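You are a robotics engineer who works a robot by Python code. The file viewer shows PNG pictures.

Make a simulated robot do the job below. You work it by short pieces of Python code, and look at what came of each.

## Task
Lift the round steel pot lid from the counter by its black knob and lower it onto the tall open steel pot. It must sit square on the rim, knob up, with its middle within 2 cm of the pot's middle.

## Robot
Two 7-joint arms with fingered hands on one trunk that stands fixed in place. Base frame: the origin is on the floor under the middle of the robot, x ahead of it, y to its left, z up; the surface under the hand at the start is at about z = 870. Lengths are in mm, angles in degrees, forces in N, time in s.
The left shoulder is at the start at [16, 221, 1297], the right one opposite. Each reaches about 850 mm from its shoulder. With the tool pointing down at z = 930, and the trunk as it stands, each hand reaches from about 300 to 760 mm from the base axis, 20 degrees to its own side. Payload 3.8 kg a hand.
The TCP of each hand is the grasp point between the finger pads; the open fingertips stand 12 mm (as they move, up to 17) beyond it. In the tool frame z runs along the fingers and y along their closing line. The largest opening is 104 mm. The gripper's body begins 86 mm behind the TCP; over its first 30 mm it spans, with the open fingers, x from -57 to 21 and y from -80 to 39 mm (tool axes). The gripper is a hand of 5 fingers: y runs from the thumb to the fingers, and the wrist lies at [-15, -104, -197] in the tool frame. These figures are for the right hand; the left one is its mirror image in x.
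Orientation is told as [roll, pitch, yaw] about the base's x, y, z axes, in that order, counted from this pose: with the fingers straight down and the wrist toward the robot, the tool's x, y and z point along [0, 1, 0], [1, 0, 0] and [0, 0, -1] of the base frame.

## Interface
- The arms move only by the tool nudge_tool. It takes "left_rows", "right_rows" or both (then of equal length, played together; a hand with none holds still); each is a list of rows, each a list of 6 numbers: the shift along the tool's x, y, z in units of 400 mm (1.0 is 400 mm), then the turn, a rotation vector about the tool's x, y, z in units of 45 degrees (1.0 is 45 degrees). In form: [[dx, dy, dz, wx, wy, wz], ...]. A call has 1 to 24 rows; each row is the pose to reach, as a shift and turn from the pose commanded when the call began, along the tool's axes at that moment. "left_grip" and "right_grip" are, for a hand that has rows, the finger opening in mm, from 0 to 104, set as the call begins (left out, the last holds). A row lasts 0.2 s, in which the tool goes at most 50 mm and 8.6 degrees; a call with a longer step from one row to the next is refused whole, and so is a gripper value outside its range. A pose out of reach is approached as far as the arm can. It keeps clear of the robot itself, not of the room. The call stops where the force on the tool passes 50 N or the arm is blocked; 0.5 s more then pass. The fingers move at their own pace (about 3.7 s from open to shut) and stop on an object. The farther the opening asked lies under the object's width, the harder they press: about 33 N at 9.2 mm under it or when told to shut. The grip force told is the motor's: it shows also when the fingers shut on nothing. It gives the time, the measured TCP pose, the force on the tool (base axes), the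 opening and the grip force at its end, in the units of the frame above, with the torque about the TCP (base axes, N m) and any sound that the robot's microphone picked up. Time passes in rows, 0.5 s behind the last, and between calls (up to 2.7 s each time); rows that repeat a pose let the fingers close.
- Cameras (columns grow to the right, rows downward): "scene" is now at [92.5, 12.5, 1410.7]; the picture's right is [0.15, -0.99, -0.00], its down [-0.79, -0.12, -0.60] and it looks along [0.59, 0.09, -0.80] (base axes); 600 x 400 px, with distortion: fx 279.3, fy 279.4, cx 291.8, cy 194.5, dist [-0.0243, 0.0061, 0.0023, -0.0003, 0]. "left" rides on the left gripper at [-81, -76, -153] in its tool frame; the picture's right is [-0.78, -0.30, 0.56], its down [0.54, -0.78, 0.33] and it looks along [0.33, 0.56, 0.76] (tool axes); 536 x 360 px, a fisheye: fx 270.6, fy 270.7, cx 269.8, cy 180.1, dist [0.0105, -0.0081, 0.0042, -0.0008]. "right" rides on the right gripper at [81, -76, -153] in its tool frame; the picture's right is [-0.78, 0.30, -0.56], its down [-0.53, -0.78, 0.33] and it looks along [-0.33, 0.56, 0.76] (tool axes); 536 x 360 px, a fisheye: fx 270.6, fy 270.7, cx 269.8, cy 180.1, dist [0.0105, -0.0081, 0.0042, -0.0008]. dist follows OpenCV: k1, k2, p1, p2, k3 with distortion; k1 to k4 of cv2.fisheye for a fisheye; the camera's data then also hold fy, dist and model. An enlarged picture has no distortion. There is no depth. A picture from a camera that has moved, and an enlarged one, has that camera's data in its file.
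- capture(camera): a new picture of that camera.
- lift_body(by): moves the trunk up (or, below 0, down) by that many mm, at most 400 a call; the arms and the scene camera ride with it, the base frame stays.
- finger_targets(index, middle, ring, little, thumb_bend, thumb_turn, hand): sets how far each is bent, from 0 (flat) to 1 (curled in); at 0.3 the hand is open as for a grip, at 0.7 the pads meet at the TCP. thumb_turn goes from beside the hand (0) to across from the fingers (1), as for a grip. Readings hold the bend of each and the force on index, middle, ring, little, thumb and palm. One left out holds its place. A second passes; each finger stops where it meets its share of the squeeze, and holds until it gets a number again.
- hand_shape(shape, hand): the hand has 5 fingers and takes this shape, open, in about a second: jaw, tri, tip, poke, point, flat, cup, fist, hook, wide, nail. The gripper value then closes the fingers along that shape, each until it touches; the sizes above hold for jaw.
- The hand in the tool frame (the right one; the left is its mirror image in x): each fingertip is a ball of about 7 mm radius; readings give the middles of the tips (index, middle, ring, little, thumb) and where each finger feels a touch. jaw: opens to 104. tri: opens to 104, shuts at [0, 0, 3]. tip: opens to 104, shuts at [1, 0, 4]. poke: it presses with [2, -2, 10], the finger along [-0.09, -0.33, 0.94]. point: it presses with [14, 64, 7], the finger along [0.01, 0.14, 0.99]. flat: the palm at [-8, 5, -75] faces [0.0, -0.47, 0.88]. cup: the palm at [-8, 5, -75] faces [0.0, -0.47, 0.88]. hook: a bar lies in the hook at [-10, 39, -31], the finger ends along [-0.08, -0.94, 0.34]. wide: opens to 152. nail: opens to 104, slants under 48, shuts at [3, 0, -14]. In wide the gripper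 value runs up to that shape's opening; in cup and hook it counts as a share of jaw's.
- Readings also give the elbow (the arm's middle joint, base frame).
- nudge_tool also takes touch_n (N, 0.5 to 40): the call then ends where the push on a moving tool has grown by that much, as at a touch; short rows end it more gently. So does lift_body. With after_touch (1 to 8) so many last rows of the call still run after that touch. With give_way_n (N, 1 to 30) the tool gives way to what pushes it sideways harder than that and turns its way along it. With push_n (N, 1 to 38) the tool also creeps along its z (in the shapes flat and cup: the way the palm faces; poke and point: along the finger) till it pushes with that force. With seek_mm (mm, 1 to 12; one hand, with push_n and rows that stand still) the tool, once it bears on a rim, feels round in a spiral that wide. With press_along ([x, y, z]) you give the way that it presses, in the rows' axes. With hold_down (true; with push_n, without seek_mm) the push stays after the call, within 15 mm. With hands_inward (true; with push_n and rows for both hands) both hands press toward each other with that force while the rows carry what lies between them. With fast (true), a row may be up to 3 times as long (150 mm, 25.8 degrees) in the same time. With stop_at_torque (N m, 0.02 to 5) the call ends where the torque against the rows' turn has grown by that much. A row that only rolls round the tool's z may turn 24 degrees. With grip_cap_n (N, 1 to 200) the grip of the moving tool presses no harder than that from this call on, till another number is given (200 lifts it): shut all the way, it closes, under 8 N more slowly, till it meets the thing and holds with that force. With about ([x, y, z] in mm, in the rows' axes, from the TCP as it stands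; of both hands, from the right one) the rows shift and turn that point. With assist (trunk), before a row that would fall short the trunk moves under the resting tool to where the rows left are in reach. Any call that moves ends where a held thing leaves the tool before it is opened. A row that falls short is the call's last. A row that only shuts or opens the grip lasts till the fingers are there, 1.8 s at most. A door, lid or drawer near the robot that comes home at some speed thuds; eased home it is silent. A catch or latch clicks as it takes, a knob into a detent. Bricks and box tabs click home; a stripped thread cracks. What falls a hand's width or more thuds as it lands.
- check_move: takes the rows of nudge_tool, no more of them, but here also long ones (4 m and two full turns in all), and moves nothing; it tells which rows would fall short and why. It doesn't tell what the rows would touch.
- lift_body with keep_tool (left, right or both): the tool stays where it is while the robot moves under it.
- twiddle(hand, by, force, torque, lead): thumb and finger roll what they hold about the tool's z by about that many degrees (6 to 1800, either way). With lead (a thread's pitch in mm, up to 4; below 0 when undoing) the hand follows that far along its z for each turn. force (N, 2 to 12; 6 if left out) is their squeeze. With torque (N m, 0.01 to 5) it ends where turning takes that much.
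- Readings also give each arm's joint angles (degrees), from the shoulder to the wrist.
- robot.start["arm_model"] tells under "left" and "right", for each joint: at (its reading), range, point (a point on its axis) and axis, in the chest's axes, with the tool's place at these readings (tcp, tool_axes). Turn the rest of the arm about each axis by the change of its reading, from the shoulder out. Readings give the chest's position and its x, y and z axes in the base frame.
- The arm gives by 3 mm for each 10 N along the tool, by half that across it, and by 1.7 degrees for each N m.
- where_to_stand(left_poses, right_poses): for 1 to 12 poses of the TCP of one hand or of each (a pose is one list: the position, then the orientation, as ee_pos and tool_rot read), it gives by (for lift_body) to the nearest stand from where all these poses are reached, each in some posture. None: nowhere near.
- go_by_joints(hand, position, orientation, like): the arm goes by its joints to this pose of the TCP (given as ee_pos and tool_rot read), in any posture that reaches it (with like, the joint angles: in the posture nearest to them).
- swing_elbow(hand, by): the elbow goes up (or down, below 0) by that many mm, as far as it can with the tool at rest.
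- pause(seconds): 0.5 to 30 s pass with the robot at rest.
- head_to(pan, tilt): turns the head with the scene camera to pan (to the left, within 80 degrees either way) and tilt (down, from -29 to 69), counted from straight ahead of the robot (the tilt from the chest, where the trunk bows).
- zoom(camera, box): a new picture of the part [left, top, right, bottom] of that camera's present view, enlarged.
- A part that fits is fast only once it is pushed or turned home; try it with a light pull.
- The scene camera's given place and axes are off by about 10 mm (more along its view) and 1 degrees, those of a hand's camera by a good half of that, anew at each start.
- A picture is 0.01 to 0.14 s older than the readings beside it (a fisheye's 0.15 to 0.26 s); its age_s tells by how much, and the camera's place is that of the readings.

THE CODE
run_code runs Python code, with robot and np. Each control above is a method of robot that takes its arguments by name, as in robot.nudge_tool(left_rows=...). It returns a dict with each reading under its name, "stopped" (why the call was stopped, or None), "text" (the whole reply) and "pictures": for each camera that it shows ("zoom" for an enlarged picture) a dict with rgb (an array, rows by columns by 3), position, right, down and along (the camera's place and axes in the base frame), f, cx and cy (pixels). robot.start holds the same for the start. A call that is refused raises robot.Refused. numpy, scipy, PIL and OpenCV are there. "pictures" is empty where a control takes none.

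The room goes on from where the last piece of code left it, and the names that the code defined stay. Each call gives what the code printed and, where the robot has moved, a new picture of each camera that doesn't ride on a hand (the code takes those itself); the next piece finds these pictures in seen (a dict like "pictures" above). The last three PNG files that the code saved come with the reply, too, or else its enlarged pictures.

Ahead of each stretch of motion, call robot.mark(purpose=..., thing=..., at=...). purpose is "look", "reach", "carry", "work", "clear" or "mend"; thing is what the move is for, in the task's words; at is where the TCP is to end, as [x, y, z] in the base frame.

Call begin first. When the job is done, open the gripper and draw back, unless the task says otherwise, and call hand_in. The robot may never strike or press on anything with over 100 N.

Request:
begin()

```text
The code runs in /workdir/runs/start0.
t: 0.0
left_ee_pos: [551.9, 230.6, 1229.1]
left_tool_rot: [0.0, 0.0, 0.0]
left_wrist_force: [-0.5, 0.9, 0.4]
left_ft_torque: [-0.03, 0.03, 0.03]
left_gripper_width: 103.9
left_finger_force: 0.0
left_shape: jaw
left_bend: [0.3, 0.3, 0.3, 0.3, 0.3, 0.97]
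left_finger forces: [0.1, 0.1, 0.0, 0.1, 0.0, 0.0]
left_fingertips: [[-5.9, 58.3, 2.8], [10.5, 59.0, 4.3], [27.5, 59.2, -0.1], [42.4, 57.2, -18.7], [-0.6, -58.8, 2.2]]
left_joint angles: [65.9, 39.8, -32.9, 98.5, 47.8, -100.5, 31.1]
left_elbow: [240.7, 394.2, 1220.9]
right_ee_pos: [454.0, -217.3, 1314.2]
right_tool_rot: [0.0, 0.0, 0.0]
right_wrist_force: [1.0, -0.5, -0.3]
right_ft_torque: [0.03, 0.0, 0.0]
right_gripper_width: 103.9
right_finger_force: 0.0
right_shape: jaw
right_bend: [0.3, 0.3, 0.3, 0.3, 0.3, 0.97]
right_finger forces: [0.0, 0.0, 0.0, 0.0, 0.1, 0.0]
right_fingertips: [[5.8, 57.9, 3.1], [-11.1, 58.6, 4.5], [-28.4, 59.2, 0.4], [-43.9, 57.9, -19.9], [0.4, -59.7, 1.7]]
right_joint angles: [84.3, 51.8, -42.7, 112.1, -110.8, 108.0, -134.0]
right_elbow: [213.3, -436.2, 1295.0]
trunk travel left (down, up): [-368.0, 88.0]
chest position: [-22.9, 0.1, 1297.8]
chest axes: [[0.9998, -0.0004, -0.0222], [0.0004, 1.0, 0.0], [0.0222, 0.0, 0.9998]]
head pan, tilt: [8.6, 52.1]
at 0 s; pictures: scene
```

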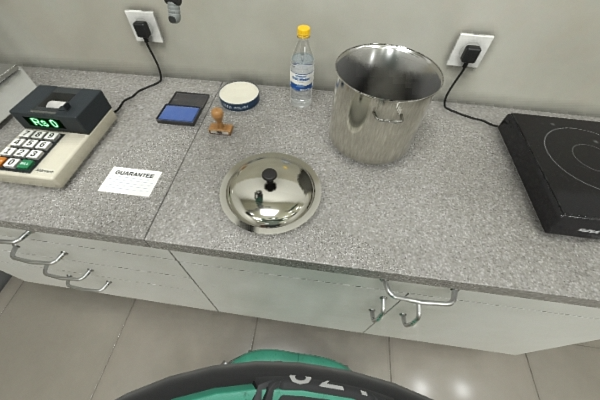

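```python
from PIL import Image
import json
print(robot.start.keys())
s=robot.start['pictures']['scene']
print({k:v for k,v in s.items() if k!='rgb'})
z1=robot.zoom(camera='scene',box=[210,140,330,245])
z2=robot.zoom(camera='scene',box=[315,30,460,175])
for n,z in (('z1',z1),('z2',z2)):
    p=z['pictures']['zoom']; print({k:v for k,v in p.items() if k!='rgb'},p['rgb'].shape)
    Image.fromarray(p['rgb']).save(n+'.png')
print(robot.start['arm_model'])
```

```text
dict_keys(['stopped', 'text', 't', 'left_ee_pos', 'left_tool_rot', 'left_wrist_force', 'left_ft_torque', 'left_gripper_width', 'left_finger_force', 'left_shape', 'left_bend', 'left_finger forces', 'left_fingertips', 'left_joint angles', 'left_elbow', 'right_ee_pos', 'right_tool_rot', 'right_wrist_force', 'right_ft_torque', 'right_gripper_width', 'right_finger_force', 'right_shape', 'right_bend', 'right_finger forces', 'right_fingertips', 'right_joint angles', 'right_elbow', 'trunk travel left (down, up)', 'chest position', 'chest axes', 'head pan, tilt', 'pictures', 'arm_model'])
{'position': array([  92.5,   12.5, 1410.7]), 'right': array([ 0.149 , -0.9888, -0.0033]), 'down': array([-0.7934, -0.1175, -0.5972]), 'along': array([ 0.5902,  0.0916, -0.8021]), 'f': 279.3, 'cx': 291.8, 'cy': 194.5, 'fy': 279.4, 'dist': array([-0.0243,  0.0061,  0.0023, -0.0003,  0.    ]), 'model': 'radial', 'age_s': 0.042}
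{'position': array([  92.5,   12.5, 1410.7]), 'right': array([ 0.149 , -0.9888, -0.0033]), 'down': array([-0.7934, -0.1175, -0.5972]), 'along': array([ 0.5902,  0.0916, -0.8021]), 'f': 1050.2, 'cx': 382.2, 'cy': 205.9, 'age_s': 0.042} (396, 600, 3)
{'position': array([  92.5,   12.5, 1410.7]), 'right': array([ 0.149 , -0.9888, -0.0033]), 'down': array([-0.7934, -0.1175, -0.5972]), 'along': array([ 0.5902,  0.0916, -0.8021]), 'f': 745.2, 'cx': 40.4, 'cy': 447.7, 'age_s': 0.042} (396, 600, 3)
{'left': {'at': [65.94, 39.81, -32.9, 98.55, 47.78, -100.51, 31.1], 'range': [[-66.0, 170.0], [-23.0, 147.0], [-147.0, 147.0], [2.0, 144.0], [-164.0, 164.0], [-115.0, 115.0], [-172.0, 172.0]], 'point': [[39.7, 152.1, 0.3], [39.7, 221.1, 0.3], [101.2, 277.2, -27.2], [264.1, 395.7, -72.7], [345.0, 359.3, -9.3], [467.3, 246.1, 138.9], [501.3, 246.1, 95.7]], 'axis': [[0.0, -1.0, 0.0], [0.4075, 0.0, 0.9132], [-0.7015, -0.6402, 0.313], [0.2695, -0.645, -0.7151], [-0.5481, 0.5078, -0.6646], [-0.4052, -0.8564, -0.3201], [-0.6194, -0.0003, 0.785]], 'slides': [False, False, False, False, False, False, False], 'tcp': [576.1, 231.1, -56.0], 'tool_axes': [[-0.0003, 1.0, 0.0002], [0.9998, 0.0003, 0.0223], [0.0223, 0.0002, -0.9998]]}, 'right': {'at': [84.32, 51.81, -42.69, 112.08, -110.79, 108.01, -134.0], 'range': [[-66.0, 170.0], [-23.0, 147.0], [-147.0, 147.0], [2.0, 144.0], [-164.0, 164.0], [-115.0, 115.0], [-172.0, 172.0]], 'point': [[39.7, -152.1, 0.3], [39.7, -221.1, 0.3], [93.6, -290.0, -5.1], [237.2, -438.2, 2.5], [295.1, -383.3, 76.8], [368.2, -230.8, 222.2], [402.2, -230.8, 179.0]], 'axis': [[0.0, -1.0, 0.0], [-0.0988, 0.0, -0.9951], [0.6152, -0.786, -0.0611], [-0.508, -0.4544, 0.7318], [0.3274, 0.6839, 0.652], [-0.5646, 0.6949, -0.4454], [0.6193, -0.0001, -0.7852]], 'slides': [False, False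, False, False, False, False, False], 'tcp': [476.9, -215.8, 27.3], 'tool_axes': [[0.0003, 1.0, 0.0001], [0.9998, -0.0003, 0.022], [0.022, 0.0, -0.9998]]}}
at 0 s; pictures: z1.png, z2.png
```

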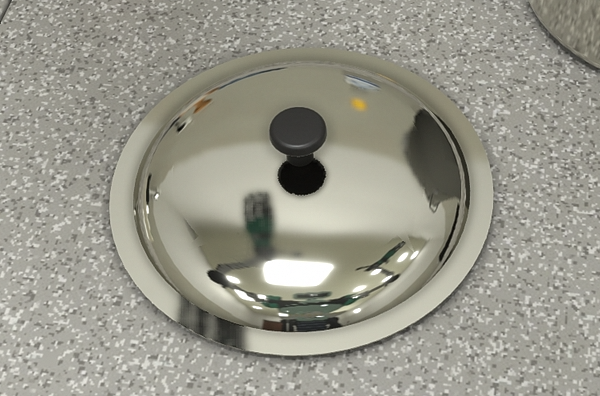

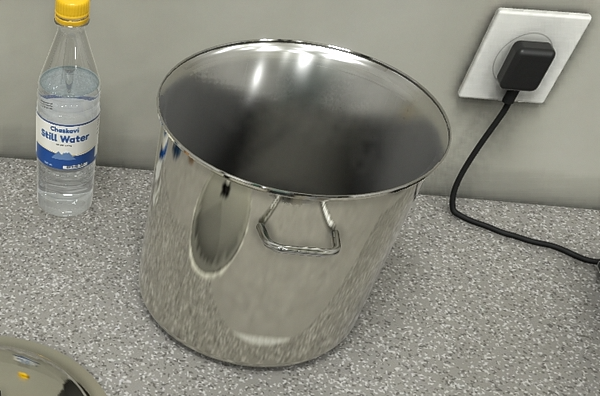

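```python
L0=robot.capture(camera='left')['pictures']['left']
R0=robot.capture(camera='right')['pictures']['right']
for n,p in (('L0',L0),('R0',R0)):
    print({k:v for k,v in p.items() if k!='rgb'},p['rgb'].shape)
    Image.fromarray(p['rgb']).resize((1072,720),Image.LANCZOS).save(n+'.png')
z3=robot.zoom(camera='scene',box=[245,160,295,195])['pictures']['zoom']
print({k:v for k,v in z3.items() if k!='rgb'})
Image.fromarray(z3['rgb']).save('z3.png')
```

```text
{'position': array([ 476.5,  149.6, 1381.9]), 'right': array([-0.2952, -0.776 , -0.5575]), 'down': array([-0.7777,  0.5341, -0.3316]), 'along': array([ 0.5551,  0.3357, -0.761 ]), 'f': 270.6, 'cx': 269.8, 'cy': 180.1, 'fy': 270.7, 'dist': array([ 0.0105, -0.0081,  0.0042, -0.0008]), 'model': 'fisheye', 'age_s': 0.244} (360, 536, 3)
{'position': array([ 378.1, -136.5, 1466.7]), 'right': array([ 0.2968, -0.7761,  0.5564]), 'down': array([-0.7763, -0.5354, -0.3327]), 'along': array([ 0.5562, -0.3332, -0.7613]), 'f': 270.6, 'cx': 269.8, 'cy': 180.1, 'fy': 270.7, 'dist': array([ 0.0105, -0.0081,  0.0042, -0.0008]), 'model': 'fisheye', 'age_s': 0.17} (360, 536, 3)
{'position': array([  92.5,   12.5, 1410.7]), 'right': array([ 0.149 , -0.9888, -0.0033]), 'down': array([-0.7934, -0.1175, -0.5972]), 'along': array([ 0.5902,  0.0916, -0.8021]), 'f': 3148.2, 'cx': 546.0, 'cy': 389.9, 'age_s': 0.042}
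at 0 s; pictures: L0.png, R0.png, z3.png
```

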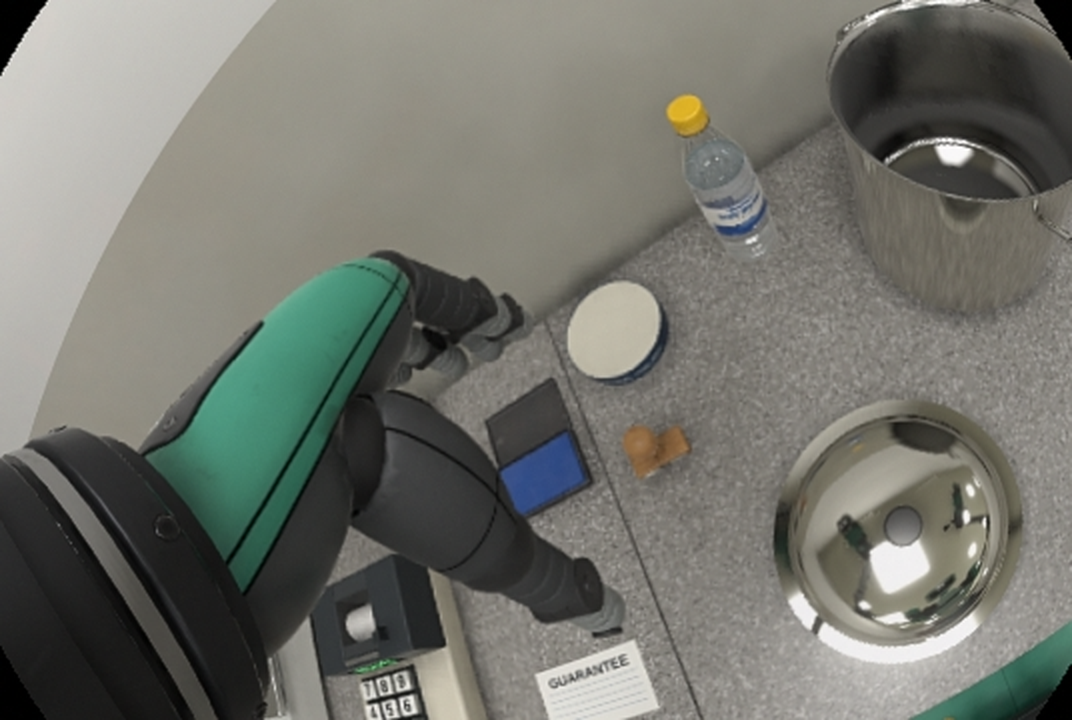

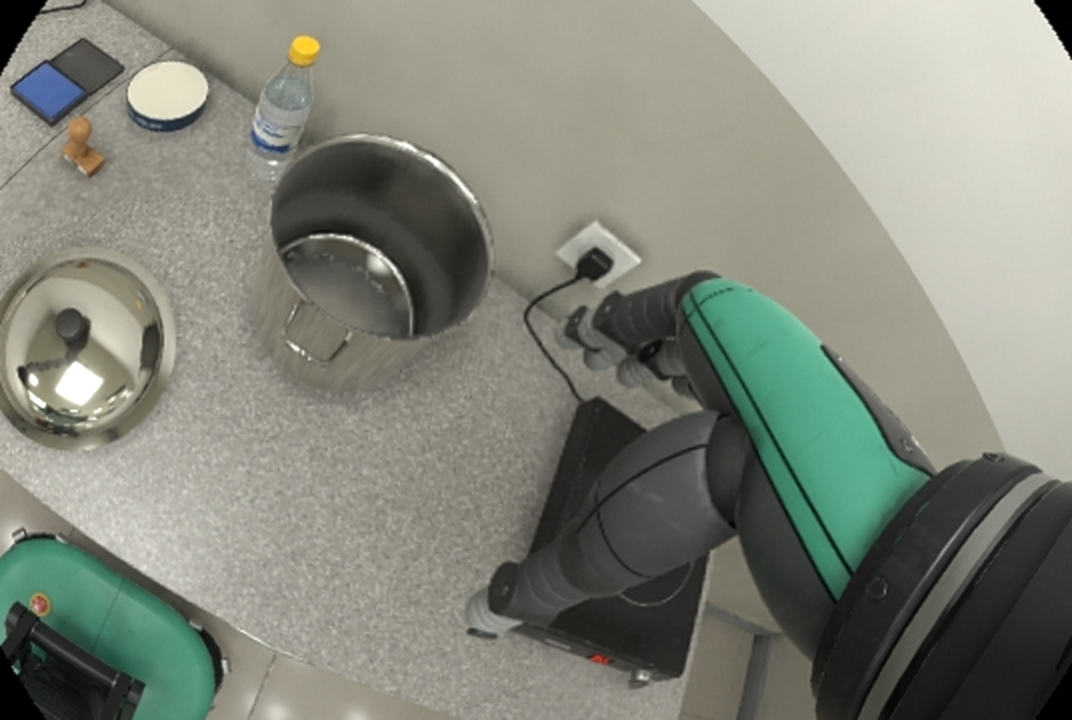

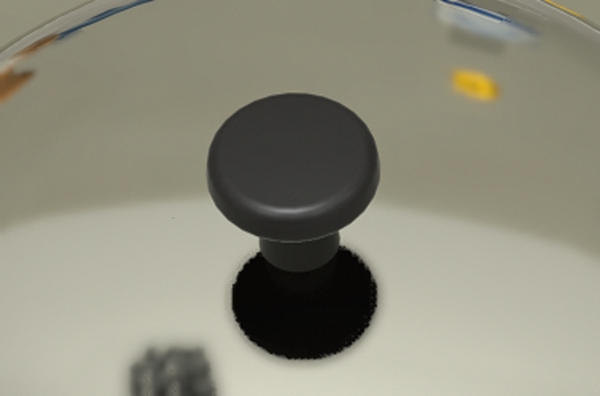

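```python
Z1=z1['pictures']['zoom'];Z2=z2['pictures']['zoom']
def zz(cam,box,name):
    p=robot.zoom(camera=cam,box=box)['pictures']['zoom']
    print(name,{k:v for k,v in p.items() if k!='rgb'},p['rgb'].shape)
    Image.fromarray(p['rgb']).save(name+'.png'); return p
ZL=zz('left',[380,190,520,340],'ZL')
ZR=zz('right',[0,115,100,235],'ZR')
ZRP=zz('right',[115,55,260,205],'ZRP')
```

```text
ZL {'position': array([ 476.5,  149.6, 1381.9]), 'right': array([-0.2952, -0.776 , -0.5575]), 'down': array([-0.7777,  0.5341, -0.3316]), 'along': array([ 0.5551,  0.3357, -0.761 ]), 'f': 452.2, 'cx': -195.0, 'cy': 25.6, 'age_s': 0.244} (536, 536, 3)
ZR {'position': array([ 378.1, -136.5, 1466.7]), 'right': array([ 0.2968, -0.7761,  0.5564]), 'down': array([-0.7763, -0.5354, -0.3327]), 'along': array([ 0.5562, -0.3332, -0.7613]), 'f': 624.2, 'cx': 986.7, 'cy': 287.5, 'age_s': 0.17} (536, 536, 3)
ZRP {'position': array([ 378.1, -136.5, 1466.7]), 'right': array([ 0.2968, -0.7761,  0.5564]), 'down': array([-0.7763, -0.5354, -0.3327]), 'along': array([ 0.5562, -0.3332, -0.7613]), 'f': 801.5, 'cx': 562.8, 'cy': 452.9, 'age_s': 0.17} (536, 536, 3)
at 0 s; pictures: ZL.png, ZR.png, ZRP.png
```

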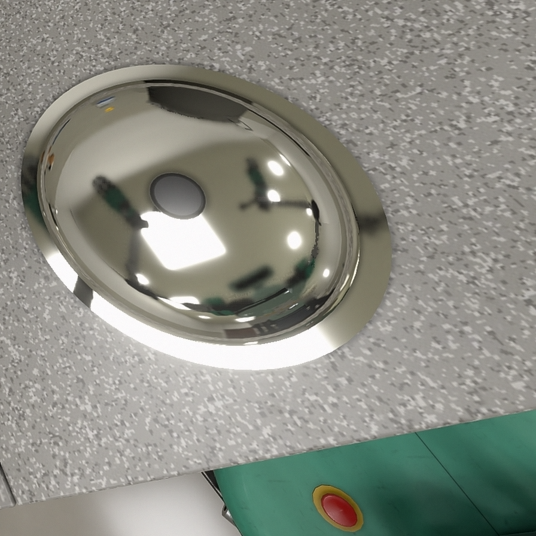

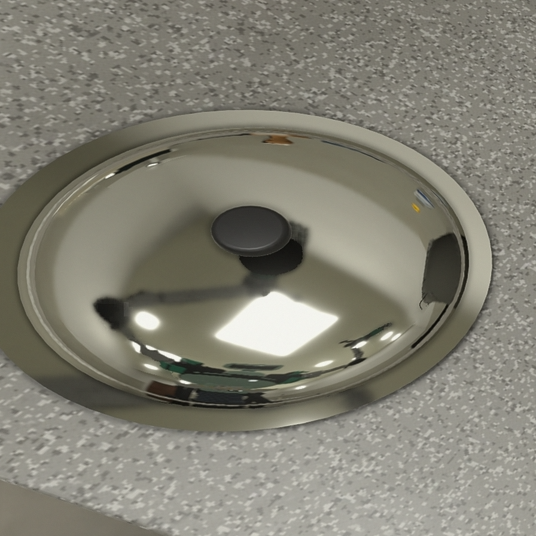

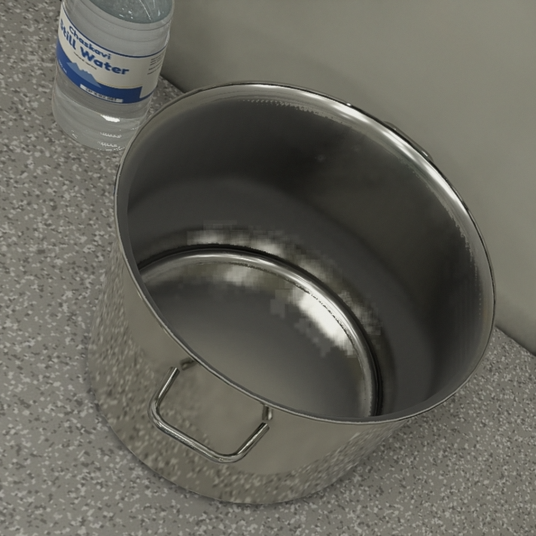

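```python
ZLP=zz('left',[400,0,536,160],'ZLP')
from scipy.optimize import least_squares
def ray(p,u,v):
    d=p['along']+p['right']*(u-p['cx'])/p['f']+p['down']*(v-p['cy'])/p.get('fy',p['f'])
    return p['position'],d/np.linalg.norm(d)
def onz(p,u,v,z):
    o,d=ray(p,u,v); return o+d*(z-o[2])/d[2]
def tri(obs):
    A=np.zeros((3,3));b=np.zeros(3)
    for p,u,v in obs:
        o,d=ray(p,u,v);M=np.eye(3)-np.outer(d,d);A+=M;b+=M@o
    x=np.linalg.solve(A,b)
    return x,[np.round((np.eye(3)-np.outer(ray(p,u,v)[1],ray(p,u,v)[1]))@(x-p['position']),1) for p,u,v in obs]
def proj(p,X):
    d=np.array(X)-p['position'];z=d@p['along']
    return np.stack([p['cx']+p['f']*(d@p['right'])/z,p['cy']+p.get('fy',p['f'])*(d@p['down'])/z],-1)
print('knob',tri([(z3,293,157),(ZL,177,195),(ZR,250,229)]))
def circ(p,pts,z):
    P=np.array([onz(p,u,v,z)[:2] for u,v in pts])
    r=least_squares(lambda q:np.linalg.norm(P-q[:2],axis=1)-q[2],[*P.mean(0),100])
    return np.round(r.x,1),np.round(np.std(r.fun),1)
lid1=[(109,205),(300,46),(493,200),(300,356),(150,112),(440,94),(160,309),(440,305)]
lidL=[(22,175),(150,64),(392,255),(260,370),(300,112),(100,318)]
lidR=[(260,110),(492,262),(230,431),(0,205),(0,350),(400,143),(400,392)]
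rim1=[(158,103),(270,39),(450,135),(330,199),(220,173),(380,63),(420,181),(190,57)]
rimR=[(115,200),(250,83),(495,300),(355,423),(190,353),(400,133),(160,108),(450,395)]
for z in (870,875,880,885):
    print(z,circ(Z1,lid1,z),circ(ZL,lidL,z),circ(ZR,lidR,z))
for z in (1040,1060,1070,1080,1090,1100):
    print(z,circ(Z2,rim1,z),circ(ZRP,rimR,z))
```

```text
ZLP {'position': array([ 476.5,  149.6, 1381.9]), 'right': array([-0.2952, -0.776 , -0.5575]), 'down': array([-0.7777,  0.5341, -0.3316]), 'along': array([ 0.5551,  0.3357, -0.761 ]), 'f': 259.7, 'cx': -21.1, 'cy': 556.7, 'age_s': 0.244} (536, 536, 3)
knob (array([485.54364705, 115.62868463, 936.57281628]), [array([-2.3, -8.4, -3.9]), array([2.1, 0. , 0. ]), array([0.1, 8.4, 3.9])])
870 (array([499.6, 128.7, 124.9]), np.float64(1.5)) (array([482.8, 115.7, 116.9]), np.float64(1.0)) (array([487. , 111.5, 117.9]), np.float64(0.9))
875 (array([495.8, 127.6, 123.8]), np.float64(1.5)) (array([482.8, 116. , 115.8]), np.float64(1.0)) (array([486.1, 109.5, 116.9]), np.float64(0.9))
880 (array([492.1, 126.5, 122.6]), np.float64(1.5)) (array([482.7, 116.3, 114.6]), np.float64(1.0)) (array([485.2, 107.4, 115.9]), np.float64(0.9))
885 (array([488.3, 125.5, 121.4]), np.float64(1.4)) (array([482.6, 116.7, 113.5]), np.float64(1.0)) (array([484.3, 105.3, 114.9]), np.float64(0.9))
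1040 (array([ 789.6, -126.3,  135.3]), np.float64(2.7)) (array([ 720.4, -120.9,  120.7]), np.float64(0.6))
1060 (array([ 752. , -118.9,  128. ]), np.float64(2.5)) (array([ 704.3, -121.6,  115. ]), np.float64(0.6))
1070 (array([ 733.2, -115.1,  124.4]), np.float64(2.5)) (array([ 696.3, -122. ,  112.2]), np.float64(0.6))
1080 (array([ 714.4, -111.4,  120.7]), np.float64(2.4)) (array([ 688.3, -122.3,  109.3]), np.float64(0.6))
1090 (array([ 695.6, -107.6,  117.1]), np.float64(2.3)) (array([ 680.2, -122.7,  106.5]), np.float64(0.5))
1100 (array([ 676.8, -103.9,  113.4]), np.float64(2.2)) (array([ 672.2, -123.1,  103.7]), np.float64(0.5))
at 0 s; pictures: ZLP.png
```

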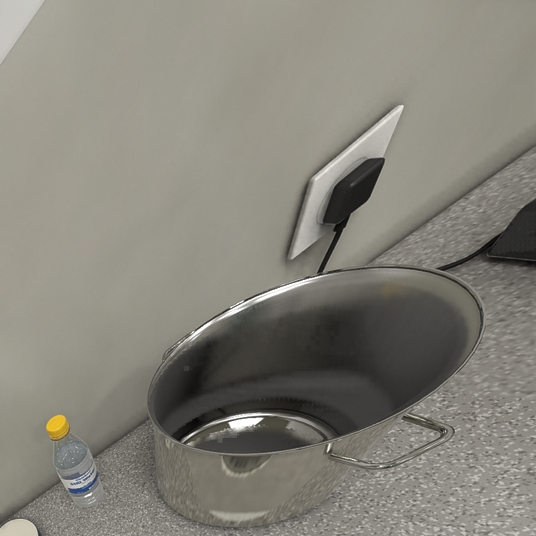

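```python
import cv2
def tiles(cam,boxes):
    return [robot.zoom(camera=cam,box=b)['pictures']['zoom'] for b in boxes]
TS=tiles('scene',[[x,y,x+150,y+100] for x in (50,170,290,410) for y in (70,140,200)])
TL=tiles('left',[[x,y,x+100,y+100] for x in (250,340,430) for y in (90,175,260)])
TR=tiles('right',[[x,y,x+100,y+100] for x in (0,90,180) for y in (10,100,180,250)])
X0,Y0=950,650;W,H=1200,650
def ortho(p,z=870):
    jj,ii=np.meshgrid(np.arange(W),np.arange(H))
    P=np.stack([X0-ii,Y0-jj,np.full(ii.shape,z)],-1).astype(float)
    uv=proj(p,P).astype(np.float32)
    ok=((P-p['position'])@p['along']>0)&(uv[...,0]>=0)&(uv[...,1]>=0)&(uv[...,0]<p['rgb'].shape[1]-1)&(uv[...,1]<p['rgb'].shape[0]-1)
    im=cv2.remap(p['rgb'],uv[...,0],uv[...,1],cv2.INTER_LINEAR)
    return im,ok
def mosaic(T,z=870):
    acc=np.zeros((H,W,3));n=np.zeros((H,W))
    for p in T:
        im,ok=ortho(p,z);acc+=im*ok[...,None];n+=ok
    return (acc/np.maximum(n,1)[...,None]).astype(np.uint8),n>0
MS,MLm,MR=mosaic(TS),mosaic(TL),mosaic(TR)
for n,m in (('MS',MS),('ML',MLm),('MR',MR)): Image.fromarray(m[0]).save(n+'.png')
```

```text
at 0 s; pictures: MS.png, ML.png, MR.png
```

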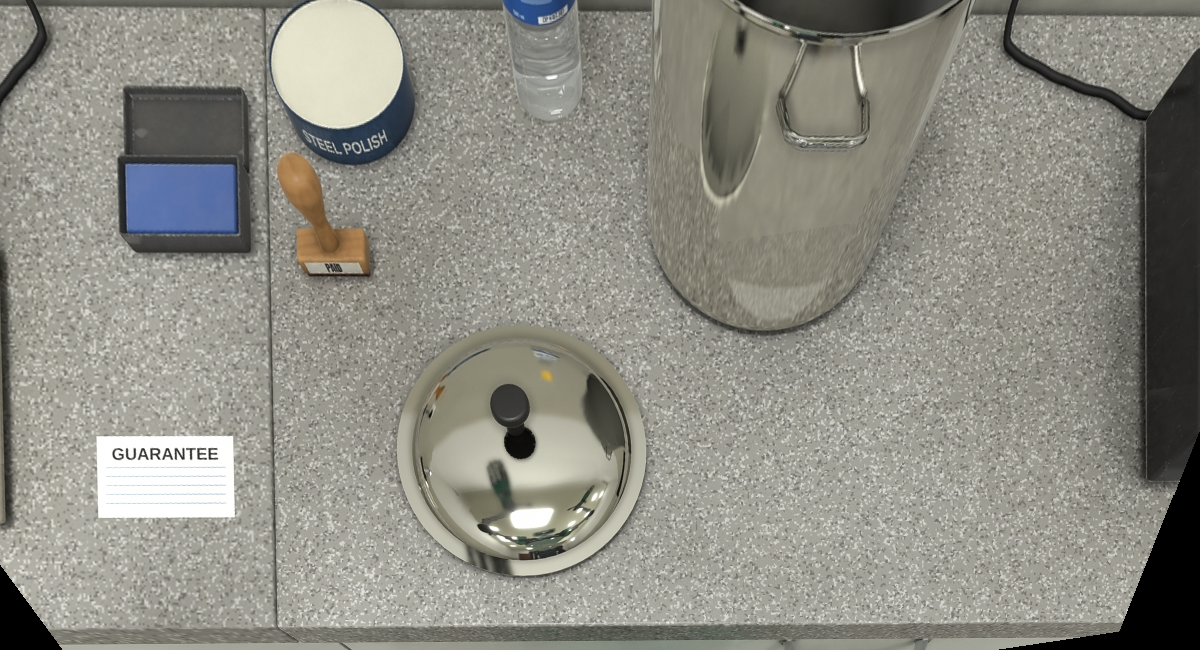

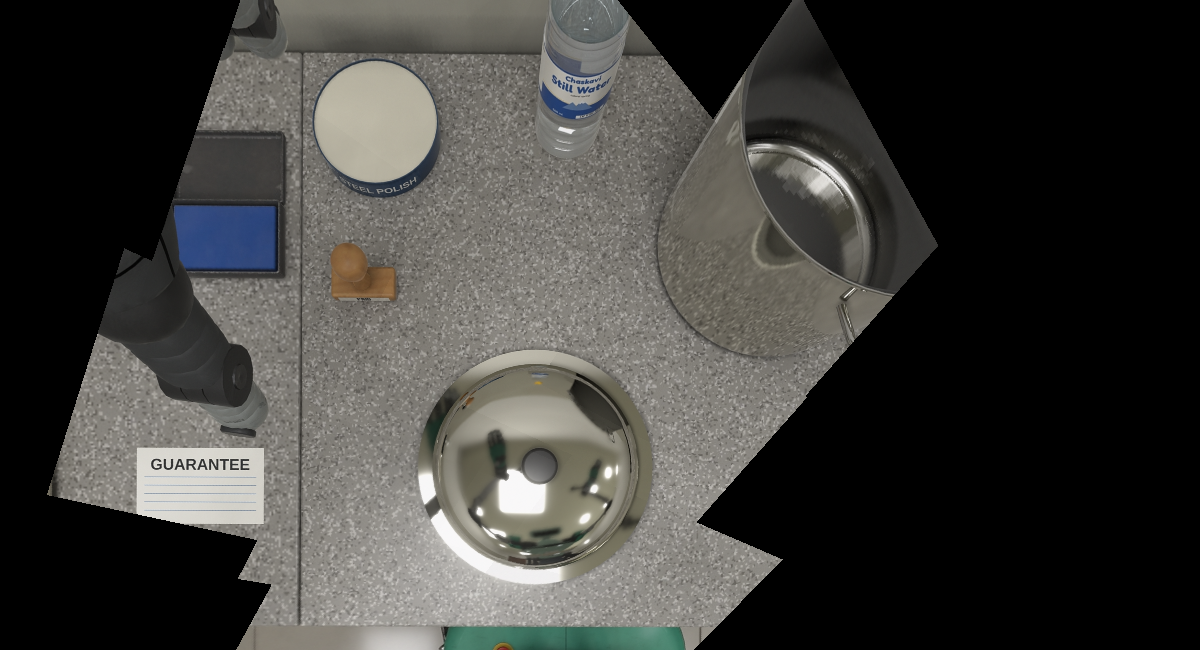

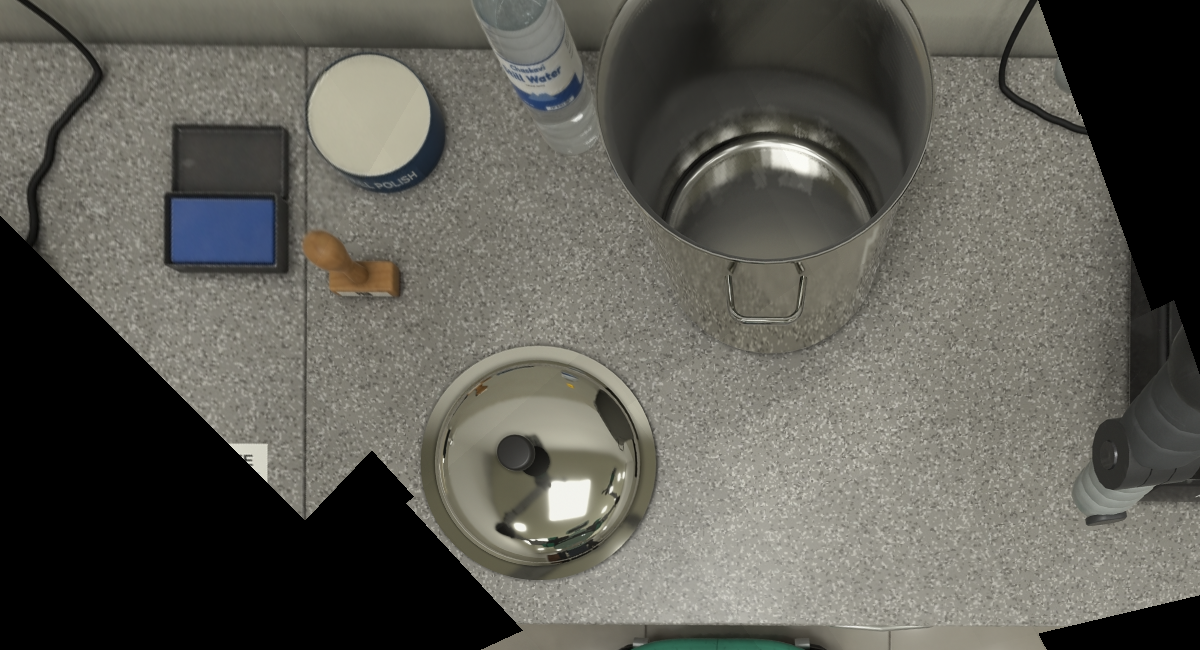

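```python
from scipy.spatial.transform import Rotation as Rot
sift=cv2.SIFT_create(nfeatures=20000,contrastThreshold=0.02)
def feats(m):
    g=cv2.cvtColor(m[0],cv2.COLOR_RGB2GRAY); g=cv2.GaussianBlur(g,(0,0),0.8)
    mask=cv2.erode(m[1].astype(np.uint8)*255,np.ones((15,15)))
    return sift.detectAndCompute(g,mask)
def match(fa,fb,maxd=70):
    ms=cv2.BFMatcher().knnMatch(fa[1],fb[1],k=2)
    g=[m for m,n in ms if m.distance<0.85*n.distance]
    a=np.array([fa[0][m.queryIdx].pt for m in g]);b=np.array([fb[0][m.trainIdx].pt for m in g])
    k=np.linalg.norm(a-b,axis=1)<maxd;a=a[k];b=b[k]
    Hh,inl=cv2.findHomography(a,b,cv2.RANSAC,1.2)
    inl=inl.ravel()>0
    print(len(g),len(a),inl.sum(),a[inl].min(0),a[inl].max(0))
    f=lambda q:np.c_[X0-q[:,1],Y0-q[:,0],np.full(len(q),870.)]
    return f(a[inl]),f(b[inl])
FS,FL,FR=feats(MS),feats(MLm),feats(MR)
pairs=[(0,1,*match(FS,FL)),(0,2,*match(FS,FR)),(1,2,*match(FL,FR))]
cams=[Z1,ZL,ZR]
def corr(p,q):
    R=Rot.from_rotvec(np.radians(q[3:6])).as_matrix()
    r=dict(p);r['position']=p['position']+q[:3]
    for k in('right','down','along'): r[k]=R@p[k]
    return r
def remap(i,P,q,z):
    d=(P-cams[i]['position'])@Rot.from_rotvec(np.radians(q[3:6])).as_matrix().T
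    o=cams[i]['position']+q[:3]
    return o+d*((z-o[2])/d[:,2])[:,None]
def res(x):
    Q=x[:18].reshape(3,6);z=x[18];r=[]
    for i,j,a,b in pairs:
        r.append(((remap(i,a,Q[i],z)-remap(j,b,Q[j],z))[:,:2]/0.7).ravel())
    for i,(sp,sr) in enumerate(((8,0.7),(4,0.4),(4,0.4))):
        c=cams[i]
        r.append([Q[i,:3]@c['right']/sp,Q[i,:3]@c['down']/sp,Q[i,:3]@c['along']/sp/2]);r.append(Q[i,3:]/sr)
    r.append([(z-870)/4])
    return np.concatenate(r)
sol=least_squares(res,np.r_[np.zeros(18),870.])
Q=sol.x[:18].reshape(3,6);print(np.round(Q,2),sol.x[18],np.std(sol.fun))
c=lambda p,i:corr(p,Q[i])
print('knob',tri([(c(z3,0),293,157),(c(ZL,1),177,195),(c(ZR,2),250,229)]))
for z in (870,875,880,885):
    print(z,circ(c(Z1,0),lid1,z),circ(c(ZL,1),lidL,z),circ(c(ZR,2),lidR,z))
rimL=[(147,400),(380,265),(484,315),(240,456),(330,443),(430,396),(240,302),(180,345)]
for z in (1040,1050,1060,1070,1080,1090):
    print(z,circ(c(Z2,0),rim1,z),circ(c(ZLP,1),rimL,z),circ(c(ZRP,2),rimR,z))
```

```text
4587 4151 4096 [17.87774849  5.80698109] [827.97045898 620.1449585 ]
7112 6723 6663 [3.89263296 5.80698109] [1158.34533691  619.47772217]
2670 2498 2458 [199.92953491  50.90443802] [824.06506348 625.55102539]
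[[ 31.12  -0.33 -33.96  -0.84   0.58  -0.84]
 [ -2.27 -11.18  -8.74  -0.39  -0.1    0.13]
 [  2.37  11.17  -9.94  -0.66   0.09   0.23]] 886.4303931103086 0.1798668045097817
knob (array([481.67281155, 102.56065392, 942.2121753 ]), [array([0. , 0.1, 0. ]), array([-0.1, -0. ,  0. ]), array([ 0.1, -0.1, -0. ])])
870 (array([497.3, 106.7, 115.2]), np.float64(0.9)) (array([481.4, 101.5, 115. ]), np.float64(1.0)) (array([485.2, 110.8, 115. ]), np.float64(0.8))
875 (array([493.6, 105.7, 114.1]), np.float64(0.9)) (array([481.4, 101.8, 113.9]), np.float64(0.9)) (array([484.3, 108.8, 114.1]), np.float64(0.8))
880 (array([489.9, 104.8, 113. ]), np.float64(0.9)) (array([481.3, 102.2, 112.7]), np.float64(0.9)) (array([483.4, 106.8, 113.1]), np.float64(0.8))
885 (array([486.2, 103.9, 111.8]), np.float64(0.9)) (array([481.2, 102.6, 111.6]), np.float64(0.9)) (array([482.5, 104.7, 112.1]), np.float64(0.7))
1040 (array([ 742.8, -126.9,  120.3]), np.float64(1.1)) (array([ 708.8, -139.6,  120.1]), np.float64(1.1)) (array([ 713.4, -113.9,  117.5]), np.float64(0.6))
1050 (array([ 724.4, -122.8,  116.7]), np.float64(1.1)) (array([ 701.8, -131.2,  116.5]), np.float64(1.1)) (array([ 705.5, -114.2,  114.7]), np.float64(0.6))
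1060 (array([ 706.1, -118.6,  113.2]), np.float64(1.0)) (array([ 694.7, -122.9,  112.9]), np.float64(1.0)) (array([ 697.5, -114.5,  111.9]), np.float64(0.6))
1070 (array([ 687.7, -114.5,  109.6]), np.float64(1.0)) (array([ 687.7, -114.5,  109.3]), np.float64(1.0)) (array([ 689.5, -114.7,  109.1]), np.float64(0.6))
1080 (array([ 669.3, -110.4,  106. ]), np.float64(1.0)) (array([ 680.7, -106.2,  105.7]), np.float64(1.0)) (array([ 681.5, -115. ,  106.2]), np.float64(0.6))
1090 (array([ 650.9, -106.2,  102.4]), np.float64(0.9)) (array([673.6, -97.9, 102.1]), np.float64(0.9)) (array([ 673.5, -115.3,  103.4]), np.float64(0.5))
at 0 s; pictures: none, as the robot has not moved
```

```python
def res(x):
    Q=x[:18].reshape(3,6);z=x[18];r=[]
    sc=(cams[2]['position'][2]+Q[2,2]-z)/597
    for i,j,a,b in pairs:
        r.append(((remap(i,a[::10],Q[i],z)-remap(j,b[::10],Q[j],z))[:,:2]/0.5/sc).ravel())
    for i,(sp,sr) in enumerate(((8,0.7),(4,0.4),(4,0.4))):
        c=cams[i]
        r.append([Q[i,:3]@c['right']/sp,Q[i,:3]@c['down']/sp,Q[i,:3]@c['along']/sp/(3 if i==0 else 1.5)]);r.append(Q[i,3:]/sr)
    r.append([(z-870)/5])
    return np.concatenate(r)
sol=least_squares(res,np.r_[np.zeros(18),870.])
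Q=sol.x[:18].reshape(3,6);print(np.round(Q,2),sol.x[18],np.std(sol.fun))
c=lambda p,i:corr(p,Q[i])
print('knob',tri([(c(z3,0),293,157),(c(ZL,1),177,195),(c(ZR,2),250,229)]))
def circ3(obs,z0):
    def f(q):
        return np.concatenate([np.linalg.norm(np.array([onz(p,u,v,q[2])[:2] for u,v in pts])-q[:2],axis=1)-q[3] for p,pts in obs])
    P=np.array([onz(obs[0][0],u,v,z0) for u,v in obs[0][1]]).mean(0)
    r=least_squares(f,[*P,100]);return np.round(r.x,1),np.std(r.fun).round(2)
print('lid',circ3([(c(Z1,0),lid1),(c(ZL,1),lidL),(c(ZR,2),lidR)],875))
print('rim',circ3([(c(Z2,0),rim1),(c(ZLP,1),rimL),(c(ZRP,2),rimR)],1060))
K=tri([(c(z3,0),293,157),(c(ZL,1),177,195),(c(ZR,2),250,229)])[0]
p=c(z3,0); dist=(K-p['position'])@p['along']; print('knob dia',173*dist/p['f'],'stem',81*dist/p['f'])
im=cv2.resize(z3['rgb'],None,fx=2,fy=2,interpolation=cv2.INTER_CUBIC)
im=(255*(im/255.)**0.6).astype(np.uint8)
th=np.linspace(0,2*np.pi,60)
for dz,r,col in ((0,13,(255,0,0)),(-3,16.3,(0,255,0)),(-8,16.3,(0,255,255)),(-28,8,(255,255,0))):
    uv=proj(p,K+np.c_[r*np.cos(th),r*np.sin(th),dz+0*th])*2
    for a in uv: cv2.circle(im,tuple(int(v) for v in a),1,col,-1)
Image.fromarray(im).save('k.png')
```

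```text
[[ 12.69   0.66 -24.    -0.84   0.59  -0.87]
 [ -0.63  -3.13   0.99  -0.39  -0.09   0.1 ]
 [ -1.45   4.16   4.58  -0.66   0.09   0.2 ]] 868.3841094508157 0.26494233225462865
knob (array([483.704665  , 108.52357721, 927.34940623]), [array([0. , 0.2, 0. ]), array([-0.1, -0. ,  0. ]), array([ 0.1, -0.1, -0. ])])
lid (array([483.4, 108.7, 873.4, 116.8]), np.float64(0.99))
rim (array([ 702.4, -121.3, 1062. ,  115.7]), np.float64(1.14))
knob dia 32.92987435301515 stem 15.41803365661403
at 0 s; pictures: k.png
```

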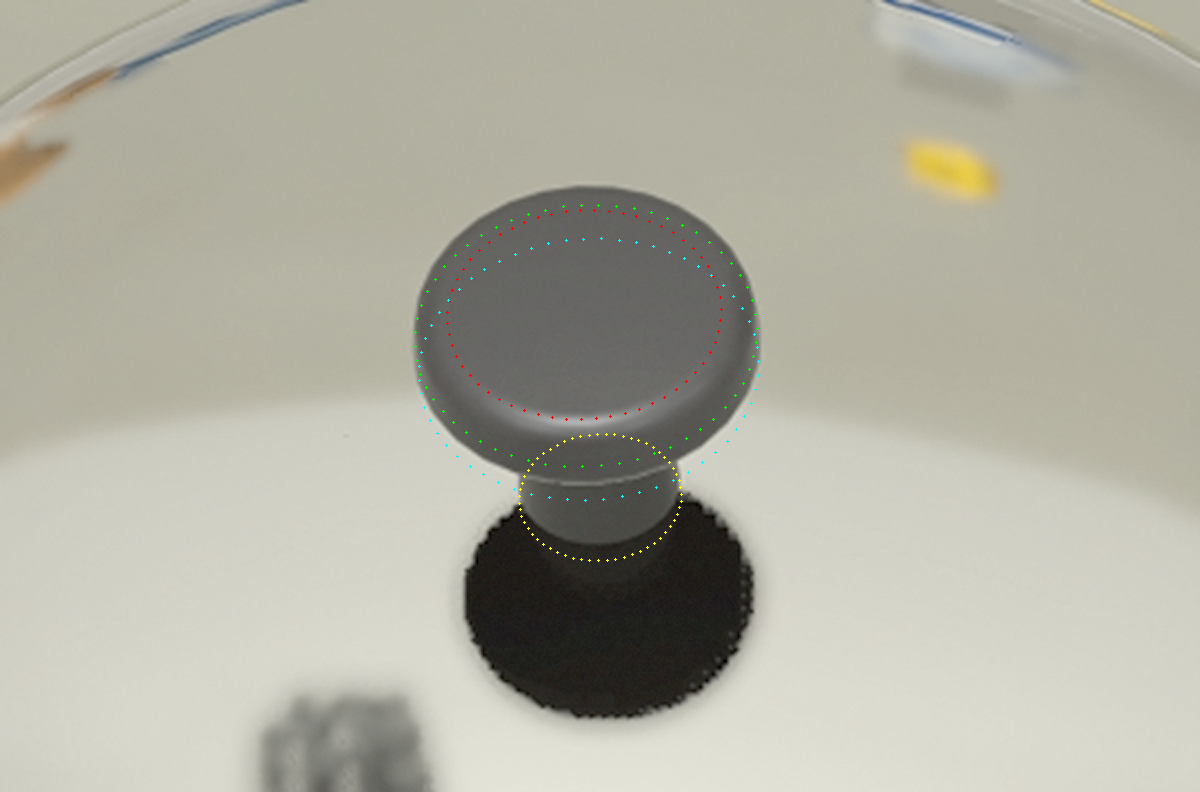

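```python
R0m=np.array([[0,1,0],[1,0,0],[0,0,-1.]]).T
def Rm(rpy): return Rot.from_euler('xyz',rpy,degrees=True).as_matrix()@R0m
cmd={'p':np.array(robot.start['right_ee_pos'],float),'R':Rm(robot.start['right_tool_rot'])}
def rows_for(poses):
    return [[*(cmd['R'].T@(np.array(p)-cmd['p'])/400),*(np.degrees(Rot.from_matrix(cmd['R'].T@R).as_rotvec())/45)] for p,R in poses]
def fl(r): return [[float(v) for v in a] for a in r]
for y1,y2 in ((0,0),(20,20),(35,20),(35,35),(50,35)):
    poses=[([484,109,1000],Rm([0,0,y1])),([484,109,924],Rm([0,0,y1])),([500,80,1130],Rm([0,0,y1])),([702,-121,1150],Rm([0,0,y2])),([702,-121,1110],Rm([0,0,y2])),([660,-140,1230],Rm([0,0,y2]))]
    r=robot.check_move(right_rows=fl(rows_for(poses)))
    print(y1,y2,r['text'])
```

```text
0 0 every row is in reach
right fingertips at the last pose, as now bent (base frame): [[718.0, -133.0, 1227.0], [719.0, -150.0, 1226.0], [719.0, -167.0, 1230.0], [717.0, -182.0, 1249.0], [601.0, -139.0, 1228.0]]
20 20 every row is in reach
right fingertips at the last pose, as now bent (base frame): [[713.0, -113.0, 1227.0], [719.0, -129.0, 1226.0], [725.0, -145.0, 1230.0], [728.0, -160.0, 1249.0], [605.0, -159.0, 1228.0]]
35 20 every row is in reach
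right fingertips at the last pose, as now bent (base frame): [[713.0, -113.0, 1227.0], [719.0, -129.0, 1226.0], [725.0, -145.0, 1230.0], [728.0, -160.0, 1249.0], [605.0, -159.0, 1228.0]]
35 35 right hand would fall short: row 4, 5, 6 (row 4: joint 7 at its end (1 is at the shoulder); short by 93.0 mm and 0.0 degrees; another posture of the arm reaches the last pose; with assist the robot looks for a place from which the rows are in reach)
right fingertips at the last pose, as now bent (base frame): [[704.0, -100.0, 1227.0], [715.0, -114.0, 1226.0], [724.0, -128.0, 1230.0], [731.0, -141.0, 1249.0], [612.0, -172.0, 1228.0]]
50 35 right hand would fall short: row 4, 5, 6 (row 4: joint 7 at its end (1 is at the shoulder); short by 153.0 mm and 8.0 degrees; another posture of the arm reaches the last pose; with assist the robot looks for a place from which the rows are in reach)
right fingertips at the last pose, as now bent (base frame): [[704.0, -100.0, 1227.0], [715.0, -114.0, 1226.0], [724.0, -128.0, 1230.0], [731.0, -141.0, 1249.0], [612.0, -172.0, 1228.0]]
at 0 s; pictures: scene
```

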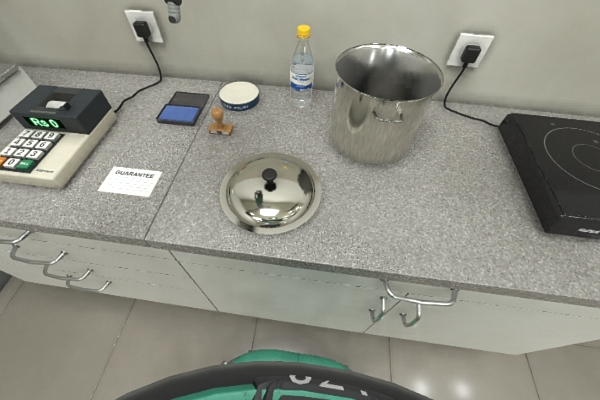

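```python
from scipy.spatial.transform import Slerp
def line(p1,R1,n,ease=True):
    t=np.arange(1,n+1)/n
    s=(1-np.cos(np.pi*t))/2 if ease else t
    sl=Slerp([0,1],Rot.from_matrix([cmd['R'],R1]))
    return [(cmd['p']+(np.array(p1)-cmd['p'])*a,sl(min(a,1)).as_matrix()) for a in s]
def show(r):
    print('stopped',r['stopped'],'t',r['t'])
    for k,v in r.items():
        if k.startswith('right') or k.startswith('chest p') or 'sound' in k: print(k,v)
def go(poses,**kw):
    r=robot.nudge_tool(right_rows=fl(rows_for(poses)),**kw)
    if r['stopped'] is None: cmd['p'],cmd['R']=np.array(poses[-1][0],float),poses[-1][1]
    else: cmd['p'],cmd['R']=np.array(r['right_ee_pos'],float),Rm(r['right_tool_rot'])
    show(r);return r
poses=line([484,109,990],Rm([0,0,20]),16)
ck=robot.check_move(right_rows=fl(rows_for(poses)));print(ck['text'])
if 'every row' in ck['text']:
    robot.mark(purpose='reach',thing='black knob of the pot lid',at=[484,109,924])
    r=robot.hand_shape(shape='tri',hand='right');show(r)
    r1=go(poses,right_grip=70)
    R1=robot.capture(camera='right')['pictures']['right']
    Image.fromarray(R1['rgb']).resize((1072,720),Image.LANCZOS).save('R1.png')
```

```text
every row is in reach
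right fingertips at the last pose, as now bent (base frame): [[537.0, 136.0, 987.0], [543.0, 120.0, 986.0], [549.0, 104.0, 990.0], [552.0, 90.0, 1009.0], [429.0, 90.0, 988.0]]
stopped None t 0.9
right_ee_pos [454.0, -217.2, 1314.2]
right_tool_rot [0.0, 0.0, 0.0]
right_wrist_force [-0.3, 0.2, -0.3]
right_ft_torque [0.01, -0.03, -0.03]
right_gripper_width 102.2
right_finger_force 0.1
right_shape tri
right_bend [0.31, 0.3, 0.92, 0.92, 0.3, 0.97]
right_finger forces [0.0, 0.1, 0.0, 0.0, 0.0, 0.0]
right_fingertips [[8.5, 58.0, 3.6], [-9.1, 59.5, 3.7], [-24.6, -8.2, -49.6], [-35.2, -9.9, -55.4], [0.4, -59.7, 1.7]]
right_joint angles [84.3, 51.8, -42.7, 112.1, -110.8, 108.0, -134.0]
right_elbow [213.3, -436.2, 1295.0]
chest position [-23.0, 0.1, 1297.8]
stopped None t 4.7
right_ee_pos [483.9, 110.6, 989.6]
right_tool_rot [-0.1, -0.3, 20.0]
right_wrist_force [-0.1, 0.8, 0.8]
right_ft_torque [-0.02, -0.01, -0.01]
right_gripper_width 72.2
right_finger_force 0.1
right_shape tri
right_bend [0.43, 0.43, 0.95, 0.96, 0.42, 0.99]
right_finger forces [0.0, 0.1, 0.0, 0.0, 0.0, 0.1]
right_fingertips [[9.0, 42.6, 3.2], [-9.4, 42.5, 4.5], [-24.7, -7.2, -55.4], [-37.2, -8.0, -62.0], [-0.1, -42.7, 2.2]]
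right_joint angles [66.4, 11.3, -80.8, 89.7, -146.0, 73.1, -120.6]
right_elbow [284.5, -249.7, 1177.6]
right joints allow a turn about the tool's z of [80.0, -40.0]
chest position [-23.0, 0.2, 1298.2]
at 5 s; pictures: scene, R1.png
```

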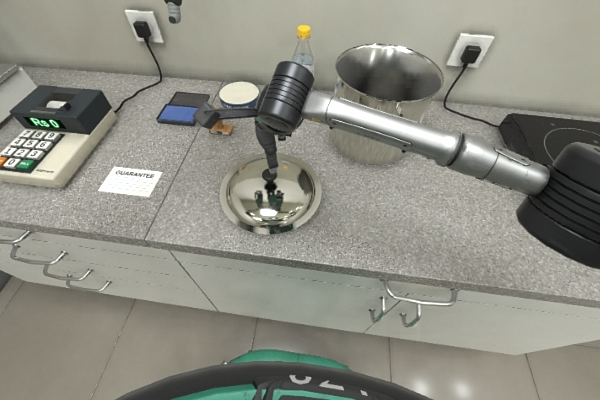

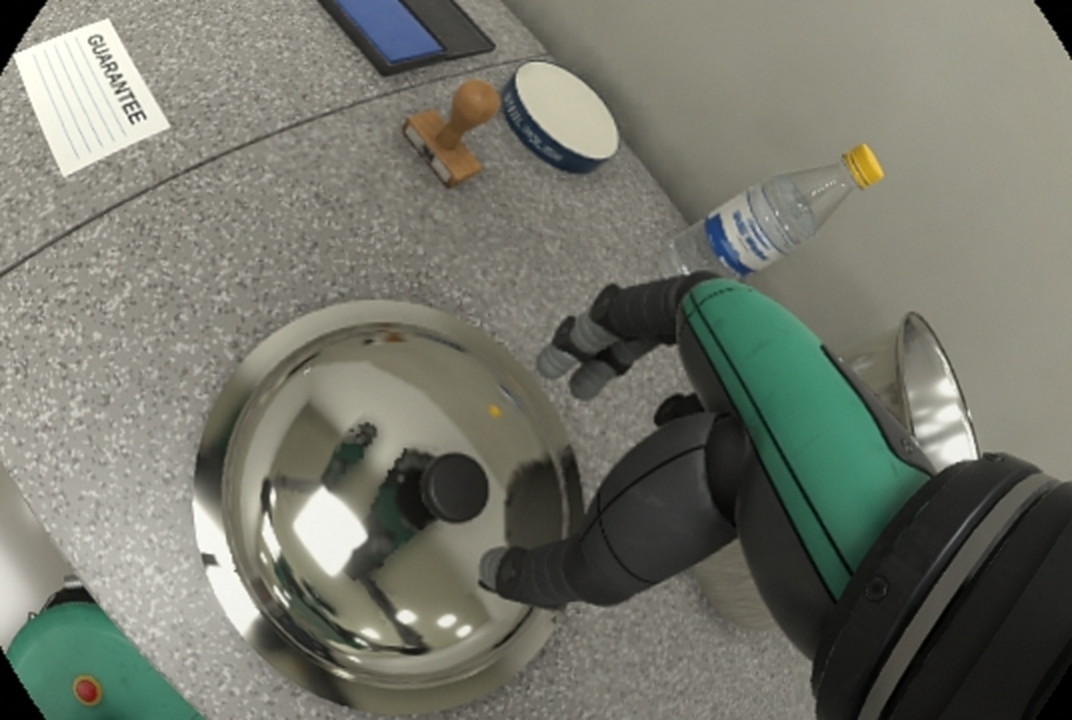

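```python
TR1=tiles('right',[[x,y,x+130,y+130] for x in (0,110,220) for y in (0,110,220)])
MR1=mosaic(TR1);FR1=feats(MR1)
ZK=zz('right',[195,140,345,320],'ZK')
ZK2=zz('right',[198,215,258,275],'ZK2')
ZS=zz('scene',[240,120,300,200],'ZS')
pairs2=pairs+[(2,3,*match(FR,FR1)),(0,3,*match(FS,FR1))]
cams=[Z1,ZL,ZR,ZK]
def Cm(p): return np.c_[p['right'],p['down'],p['along']]
def qbase(p,ql): return np.r_[Cm(p)@ql[:3],Cm(p)@ql[3:]]
def allQ(x):
    Ql=x[:18].reshape(3,6)
    return [qbase(cams[0],Ql[0]),qbase(cams[1],Ql[1]),qbase(cams[2],Ql[2])+x[19:25],qbase(cams[3],Ql[2])+x[25:31]]
def res2(x):
    Q=allQ(x);z=x[18];r=[];Ql=x[:18].reshape(3,6)
    sc=(cams[2]['position'][2]+Q[2][2]-z)/597
    for i,j,a,b in pairs2:
        r.append(((remap(i,a[::10],Q[i],z)-remap(j,b[::10],Q[j],z))[:,:2]/0.5/sc).ravel())
    for i,(sp,sr) in enumerate(((8,0.7),(4,0.4),(4,0.4))):
        r.append(Ql[i,:3]/sp/np.array([1,1,3 if i==0 else 1.5]));r.append(Ql[i,3:]/sr)
    r.append([(z-870)/5]);r.append(x[19:31]/np.tile([.5,.5,.5,.08,.08,.08],2))
    return np.concatenate(r)
sol2=least_squares(res2,np.r_[np.zeros(18),870.,np.zeros(12)])
Q=allQ(sol2.x);print(np.round(Q,2),sol2.x[18],np.std(sol2.fun),sol2.x[19:].round(2))
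print('knob',tri([(c(z3,0),293,157),(c(ZL,1),177,195),(c(ZR,2),250,229)]))
print('lid',circ3([(c(Z1,0),lid1),(c(ZL,1),lidL),(c(ZR,2),lidR)],875))
print('rim',circ3([(c(Z2,0),rim1),(c(ZLP,1),rimL),(c(ZRP,2),rimR)],1060))
K=tri([(c(z3,0),293,157),(c(ZL,1),177,195),(c(ZR,2),250,229)])[0]
tips=np.array(r1['right_ee_pos'])+np.array(r1['right_fingertips'])@Rm(r1['right_tool_rot']).T
for p,n in ((c(ZK,3),'ZK'),(c(ZS,0),'ZS')):
    im=(255*(p['rgb']/255.)**0.7).astype(np.uint8).copy()
    for t in tips[[0,1,4]]:
        a=proj(p,t);cv2.circle(im,tuple(int(v) for v in a),int(7*p['f']/((t-p['position'])@p['along'])),(255,0,0),1)
    for a in proj(p,K+np.c_[16.4*np.cos(th),16.4*np.sin(th),-2+0*th]): cv2.circle(im,tuple(int(v) for v in a),1,(0,255,0),-1)
    Image.fromarray(im).save(n+'.png')
```

```text
ZK {'position': array([ 384.3,  160. , 1141.9]), 'right': array([ 0.5437, -0.6258,  0.5593]), 'down': array([-0.5434, -0.7704, -0.3337]), 'along': array([ 0.6397, -0.1225, -0.7588]), 'f': 727.5, 'cx': 267.3, 'cy': 111.2, 'age_s': 0.17} (536, 536, 3)
ZK2 {'position': array([ 384.3,  160. , 1141.9]), 'right': array([ 0.5437, -0.6258,  0.5593]), 'down': array([-0.5434, -0.7704, -0.3337]), 'along': array([ 0.6397, -0.1225, -0.7588]), 'f': 1999.5, 'cx': 595.1, 'cy': -236.1, 'age_s': 0.17} (536, 536, 3)
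ZS {'position': array([  92.4,   12.7, 1411.2]), 'right': array([ 0.1494, -0.9888, -0.0032]), 'down': array([-0.7932, -0.1179, -0.5974]), 'along': array([ 0.5903,  0.0918, -0.8019]), 'f': 1376.3, 'cx': 407.7, 'cy': 368.5, 'age_s': 0.043} (396, 600, 3)
2715 2498 2455 [ 6.7348094  47.18305969] [799.55969238 621.59869385]
4501 3857 3735 [ 5.97983313 11.09951687] [790.83782959 619.47772217]
[[  9.93   1.6  -23.03  -0.84   0.6   -0.92]
 [ -2.11  -2.17   1.87  -0.38  -0.07   0.04]
 [ -3.45   4.33   5.69  -0.65   0.11   0.15]
 [ -4.77   2.57   5.44  -0.62  -0.16   0.11]] 867.7533561297734 0.27384924099092667 [ 0.05  0.16  0.13 -0.02  0.03  0.02 -0.03 -0.14 -0.1   0.   -0.03 -0.02]
knob (array([482.00476983, 109.4461861 , 926.89429266]), [array([0. , 0.1, 0. ]), array([-0.1, -0. ,  0. ]), array([ 0.1, -0.1, -0. ])])
lid (array([481.7, 109.6, 872.8, 117.2]), np.float64(0.99))
rim (array([ 701.1, -121.2, 1061.8,  116. ]), np.float64(1.13))
at 5 s; pictures: ZK2.png, ZK.png, ZS.png
```

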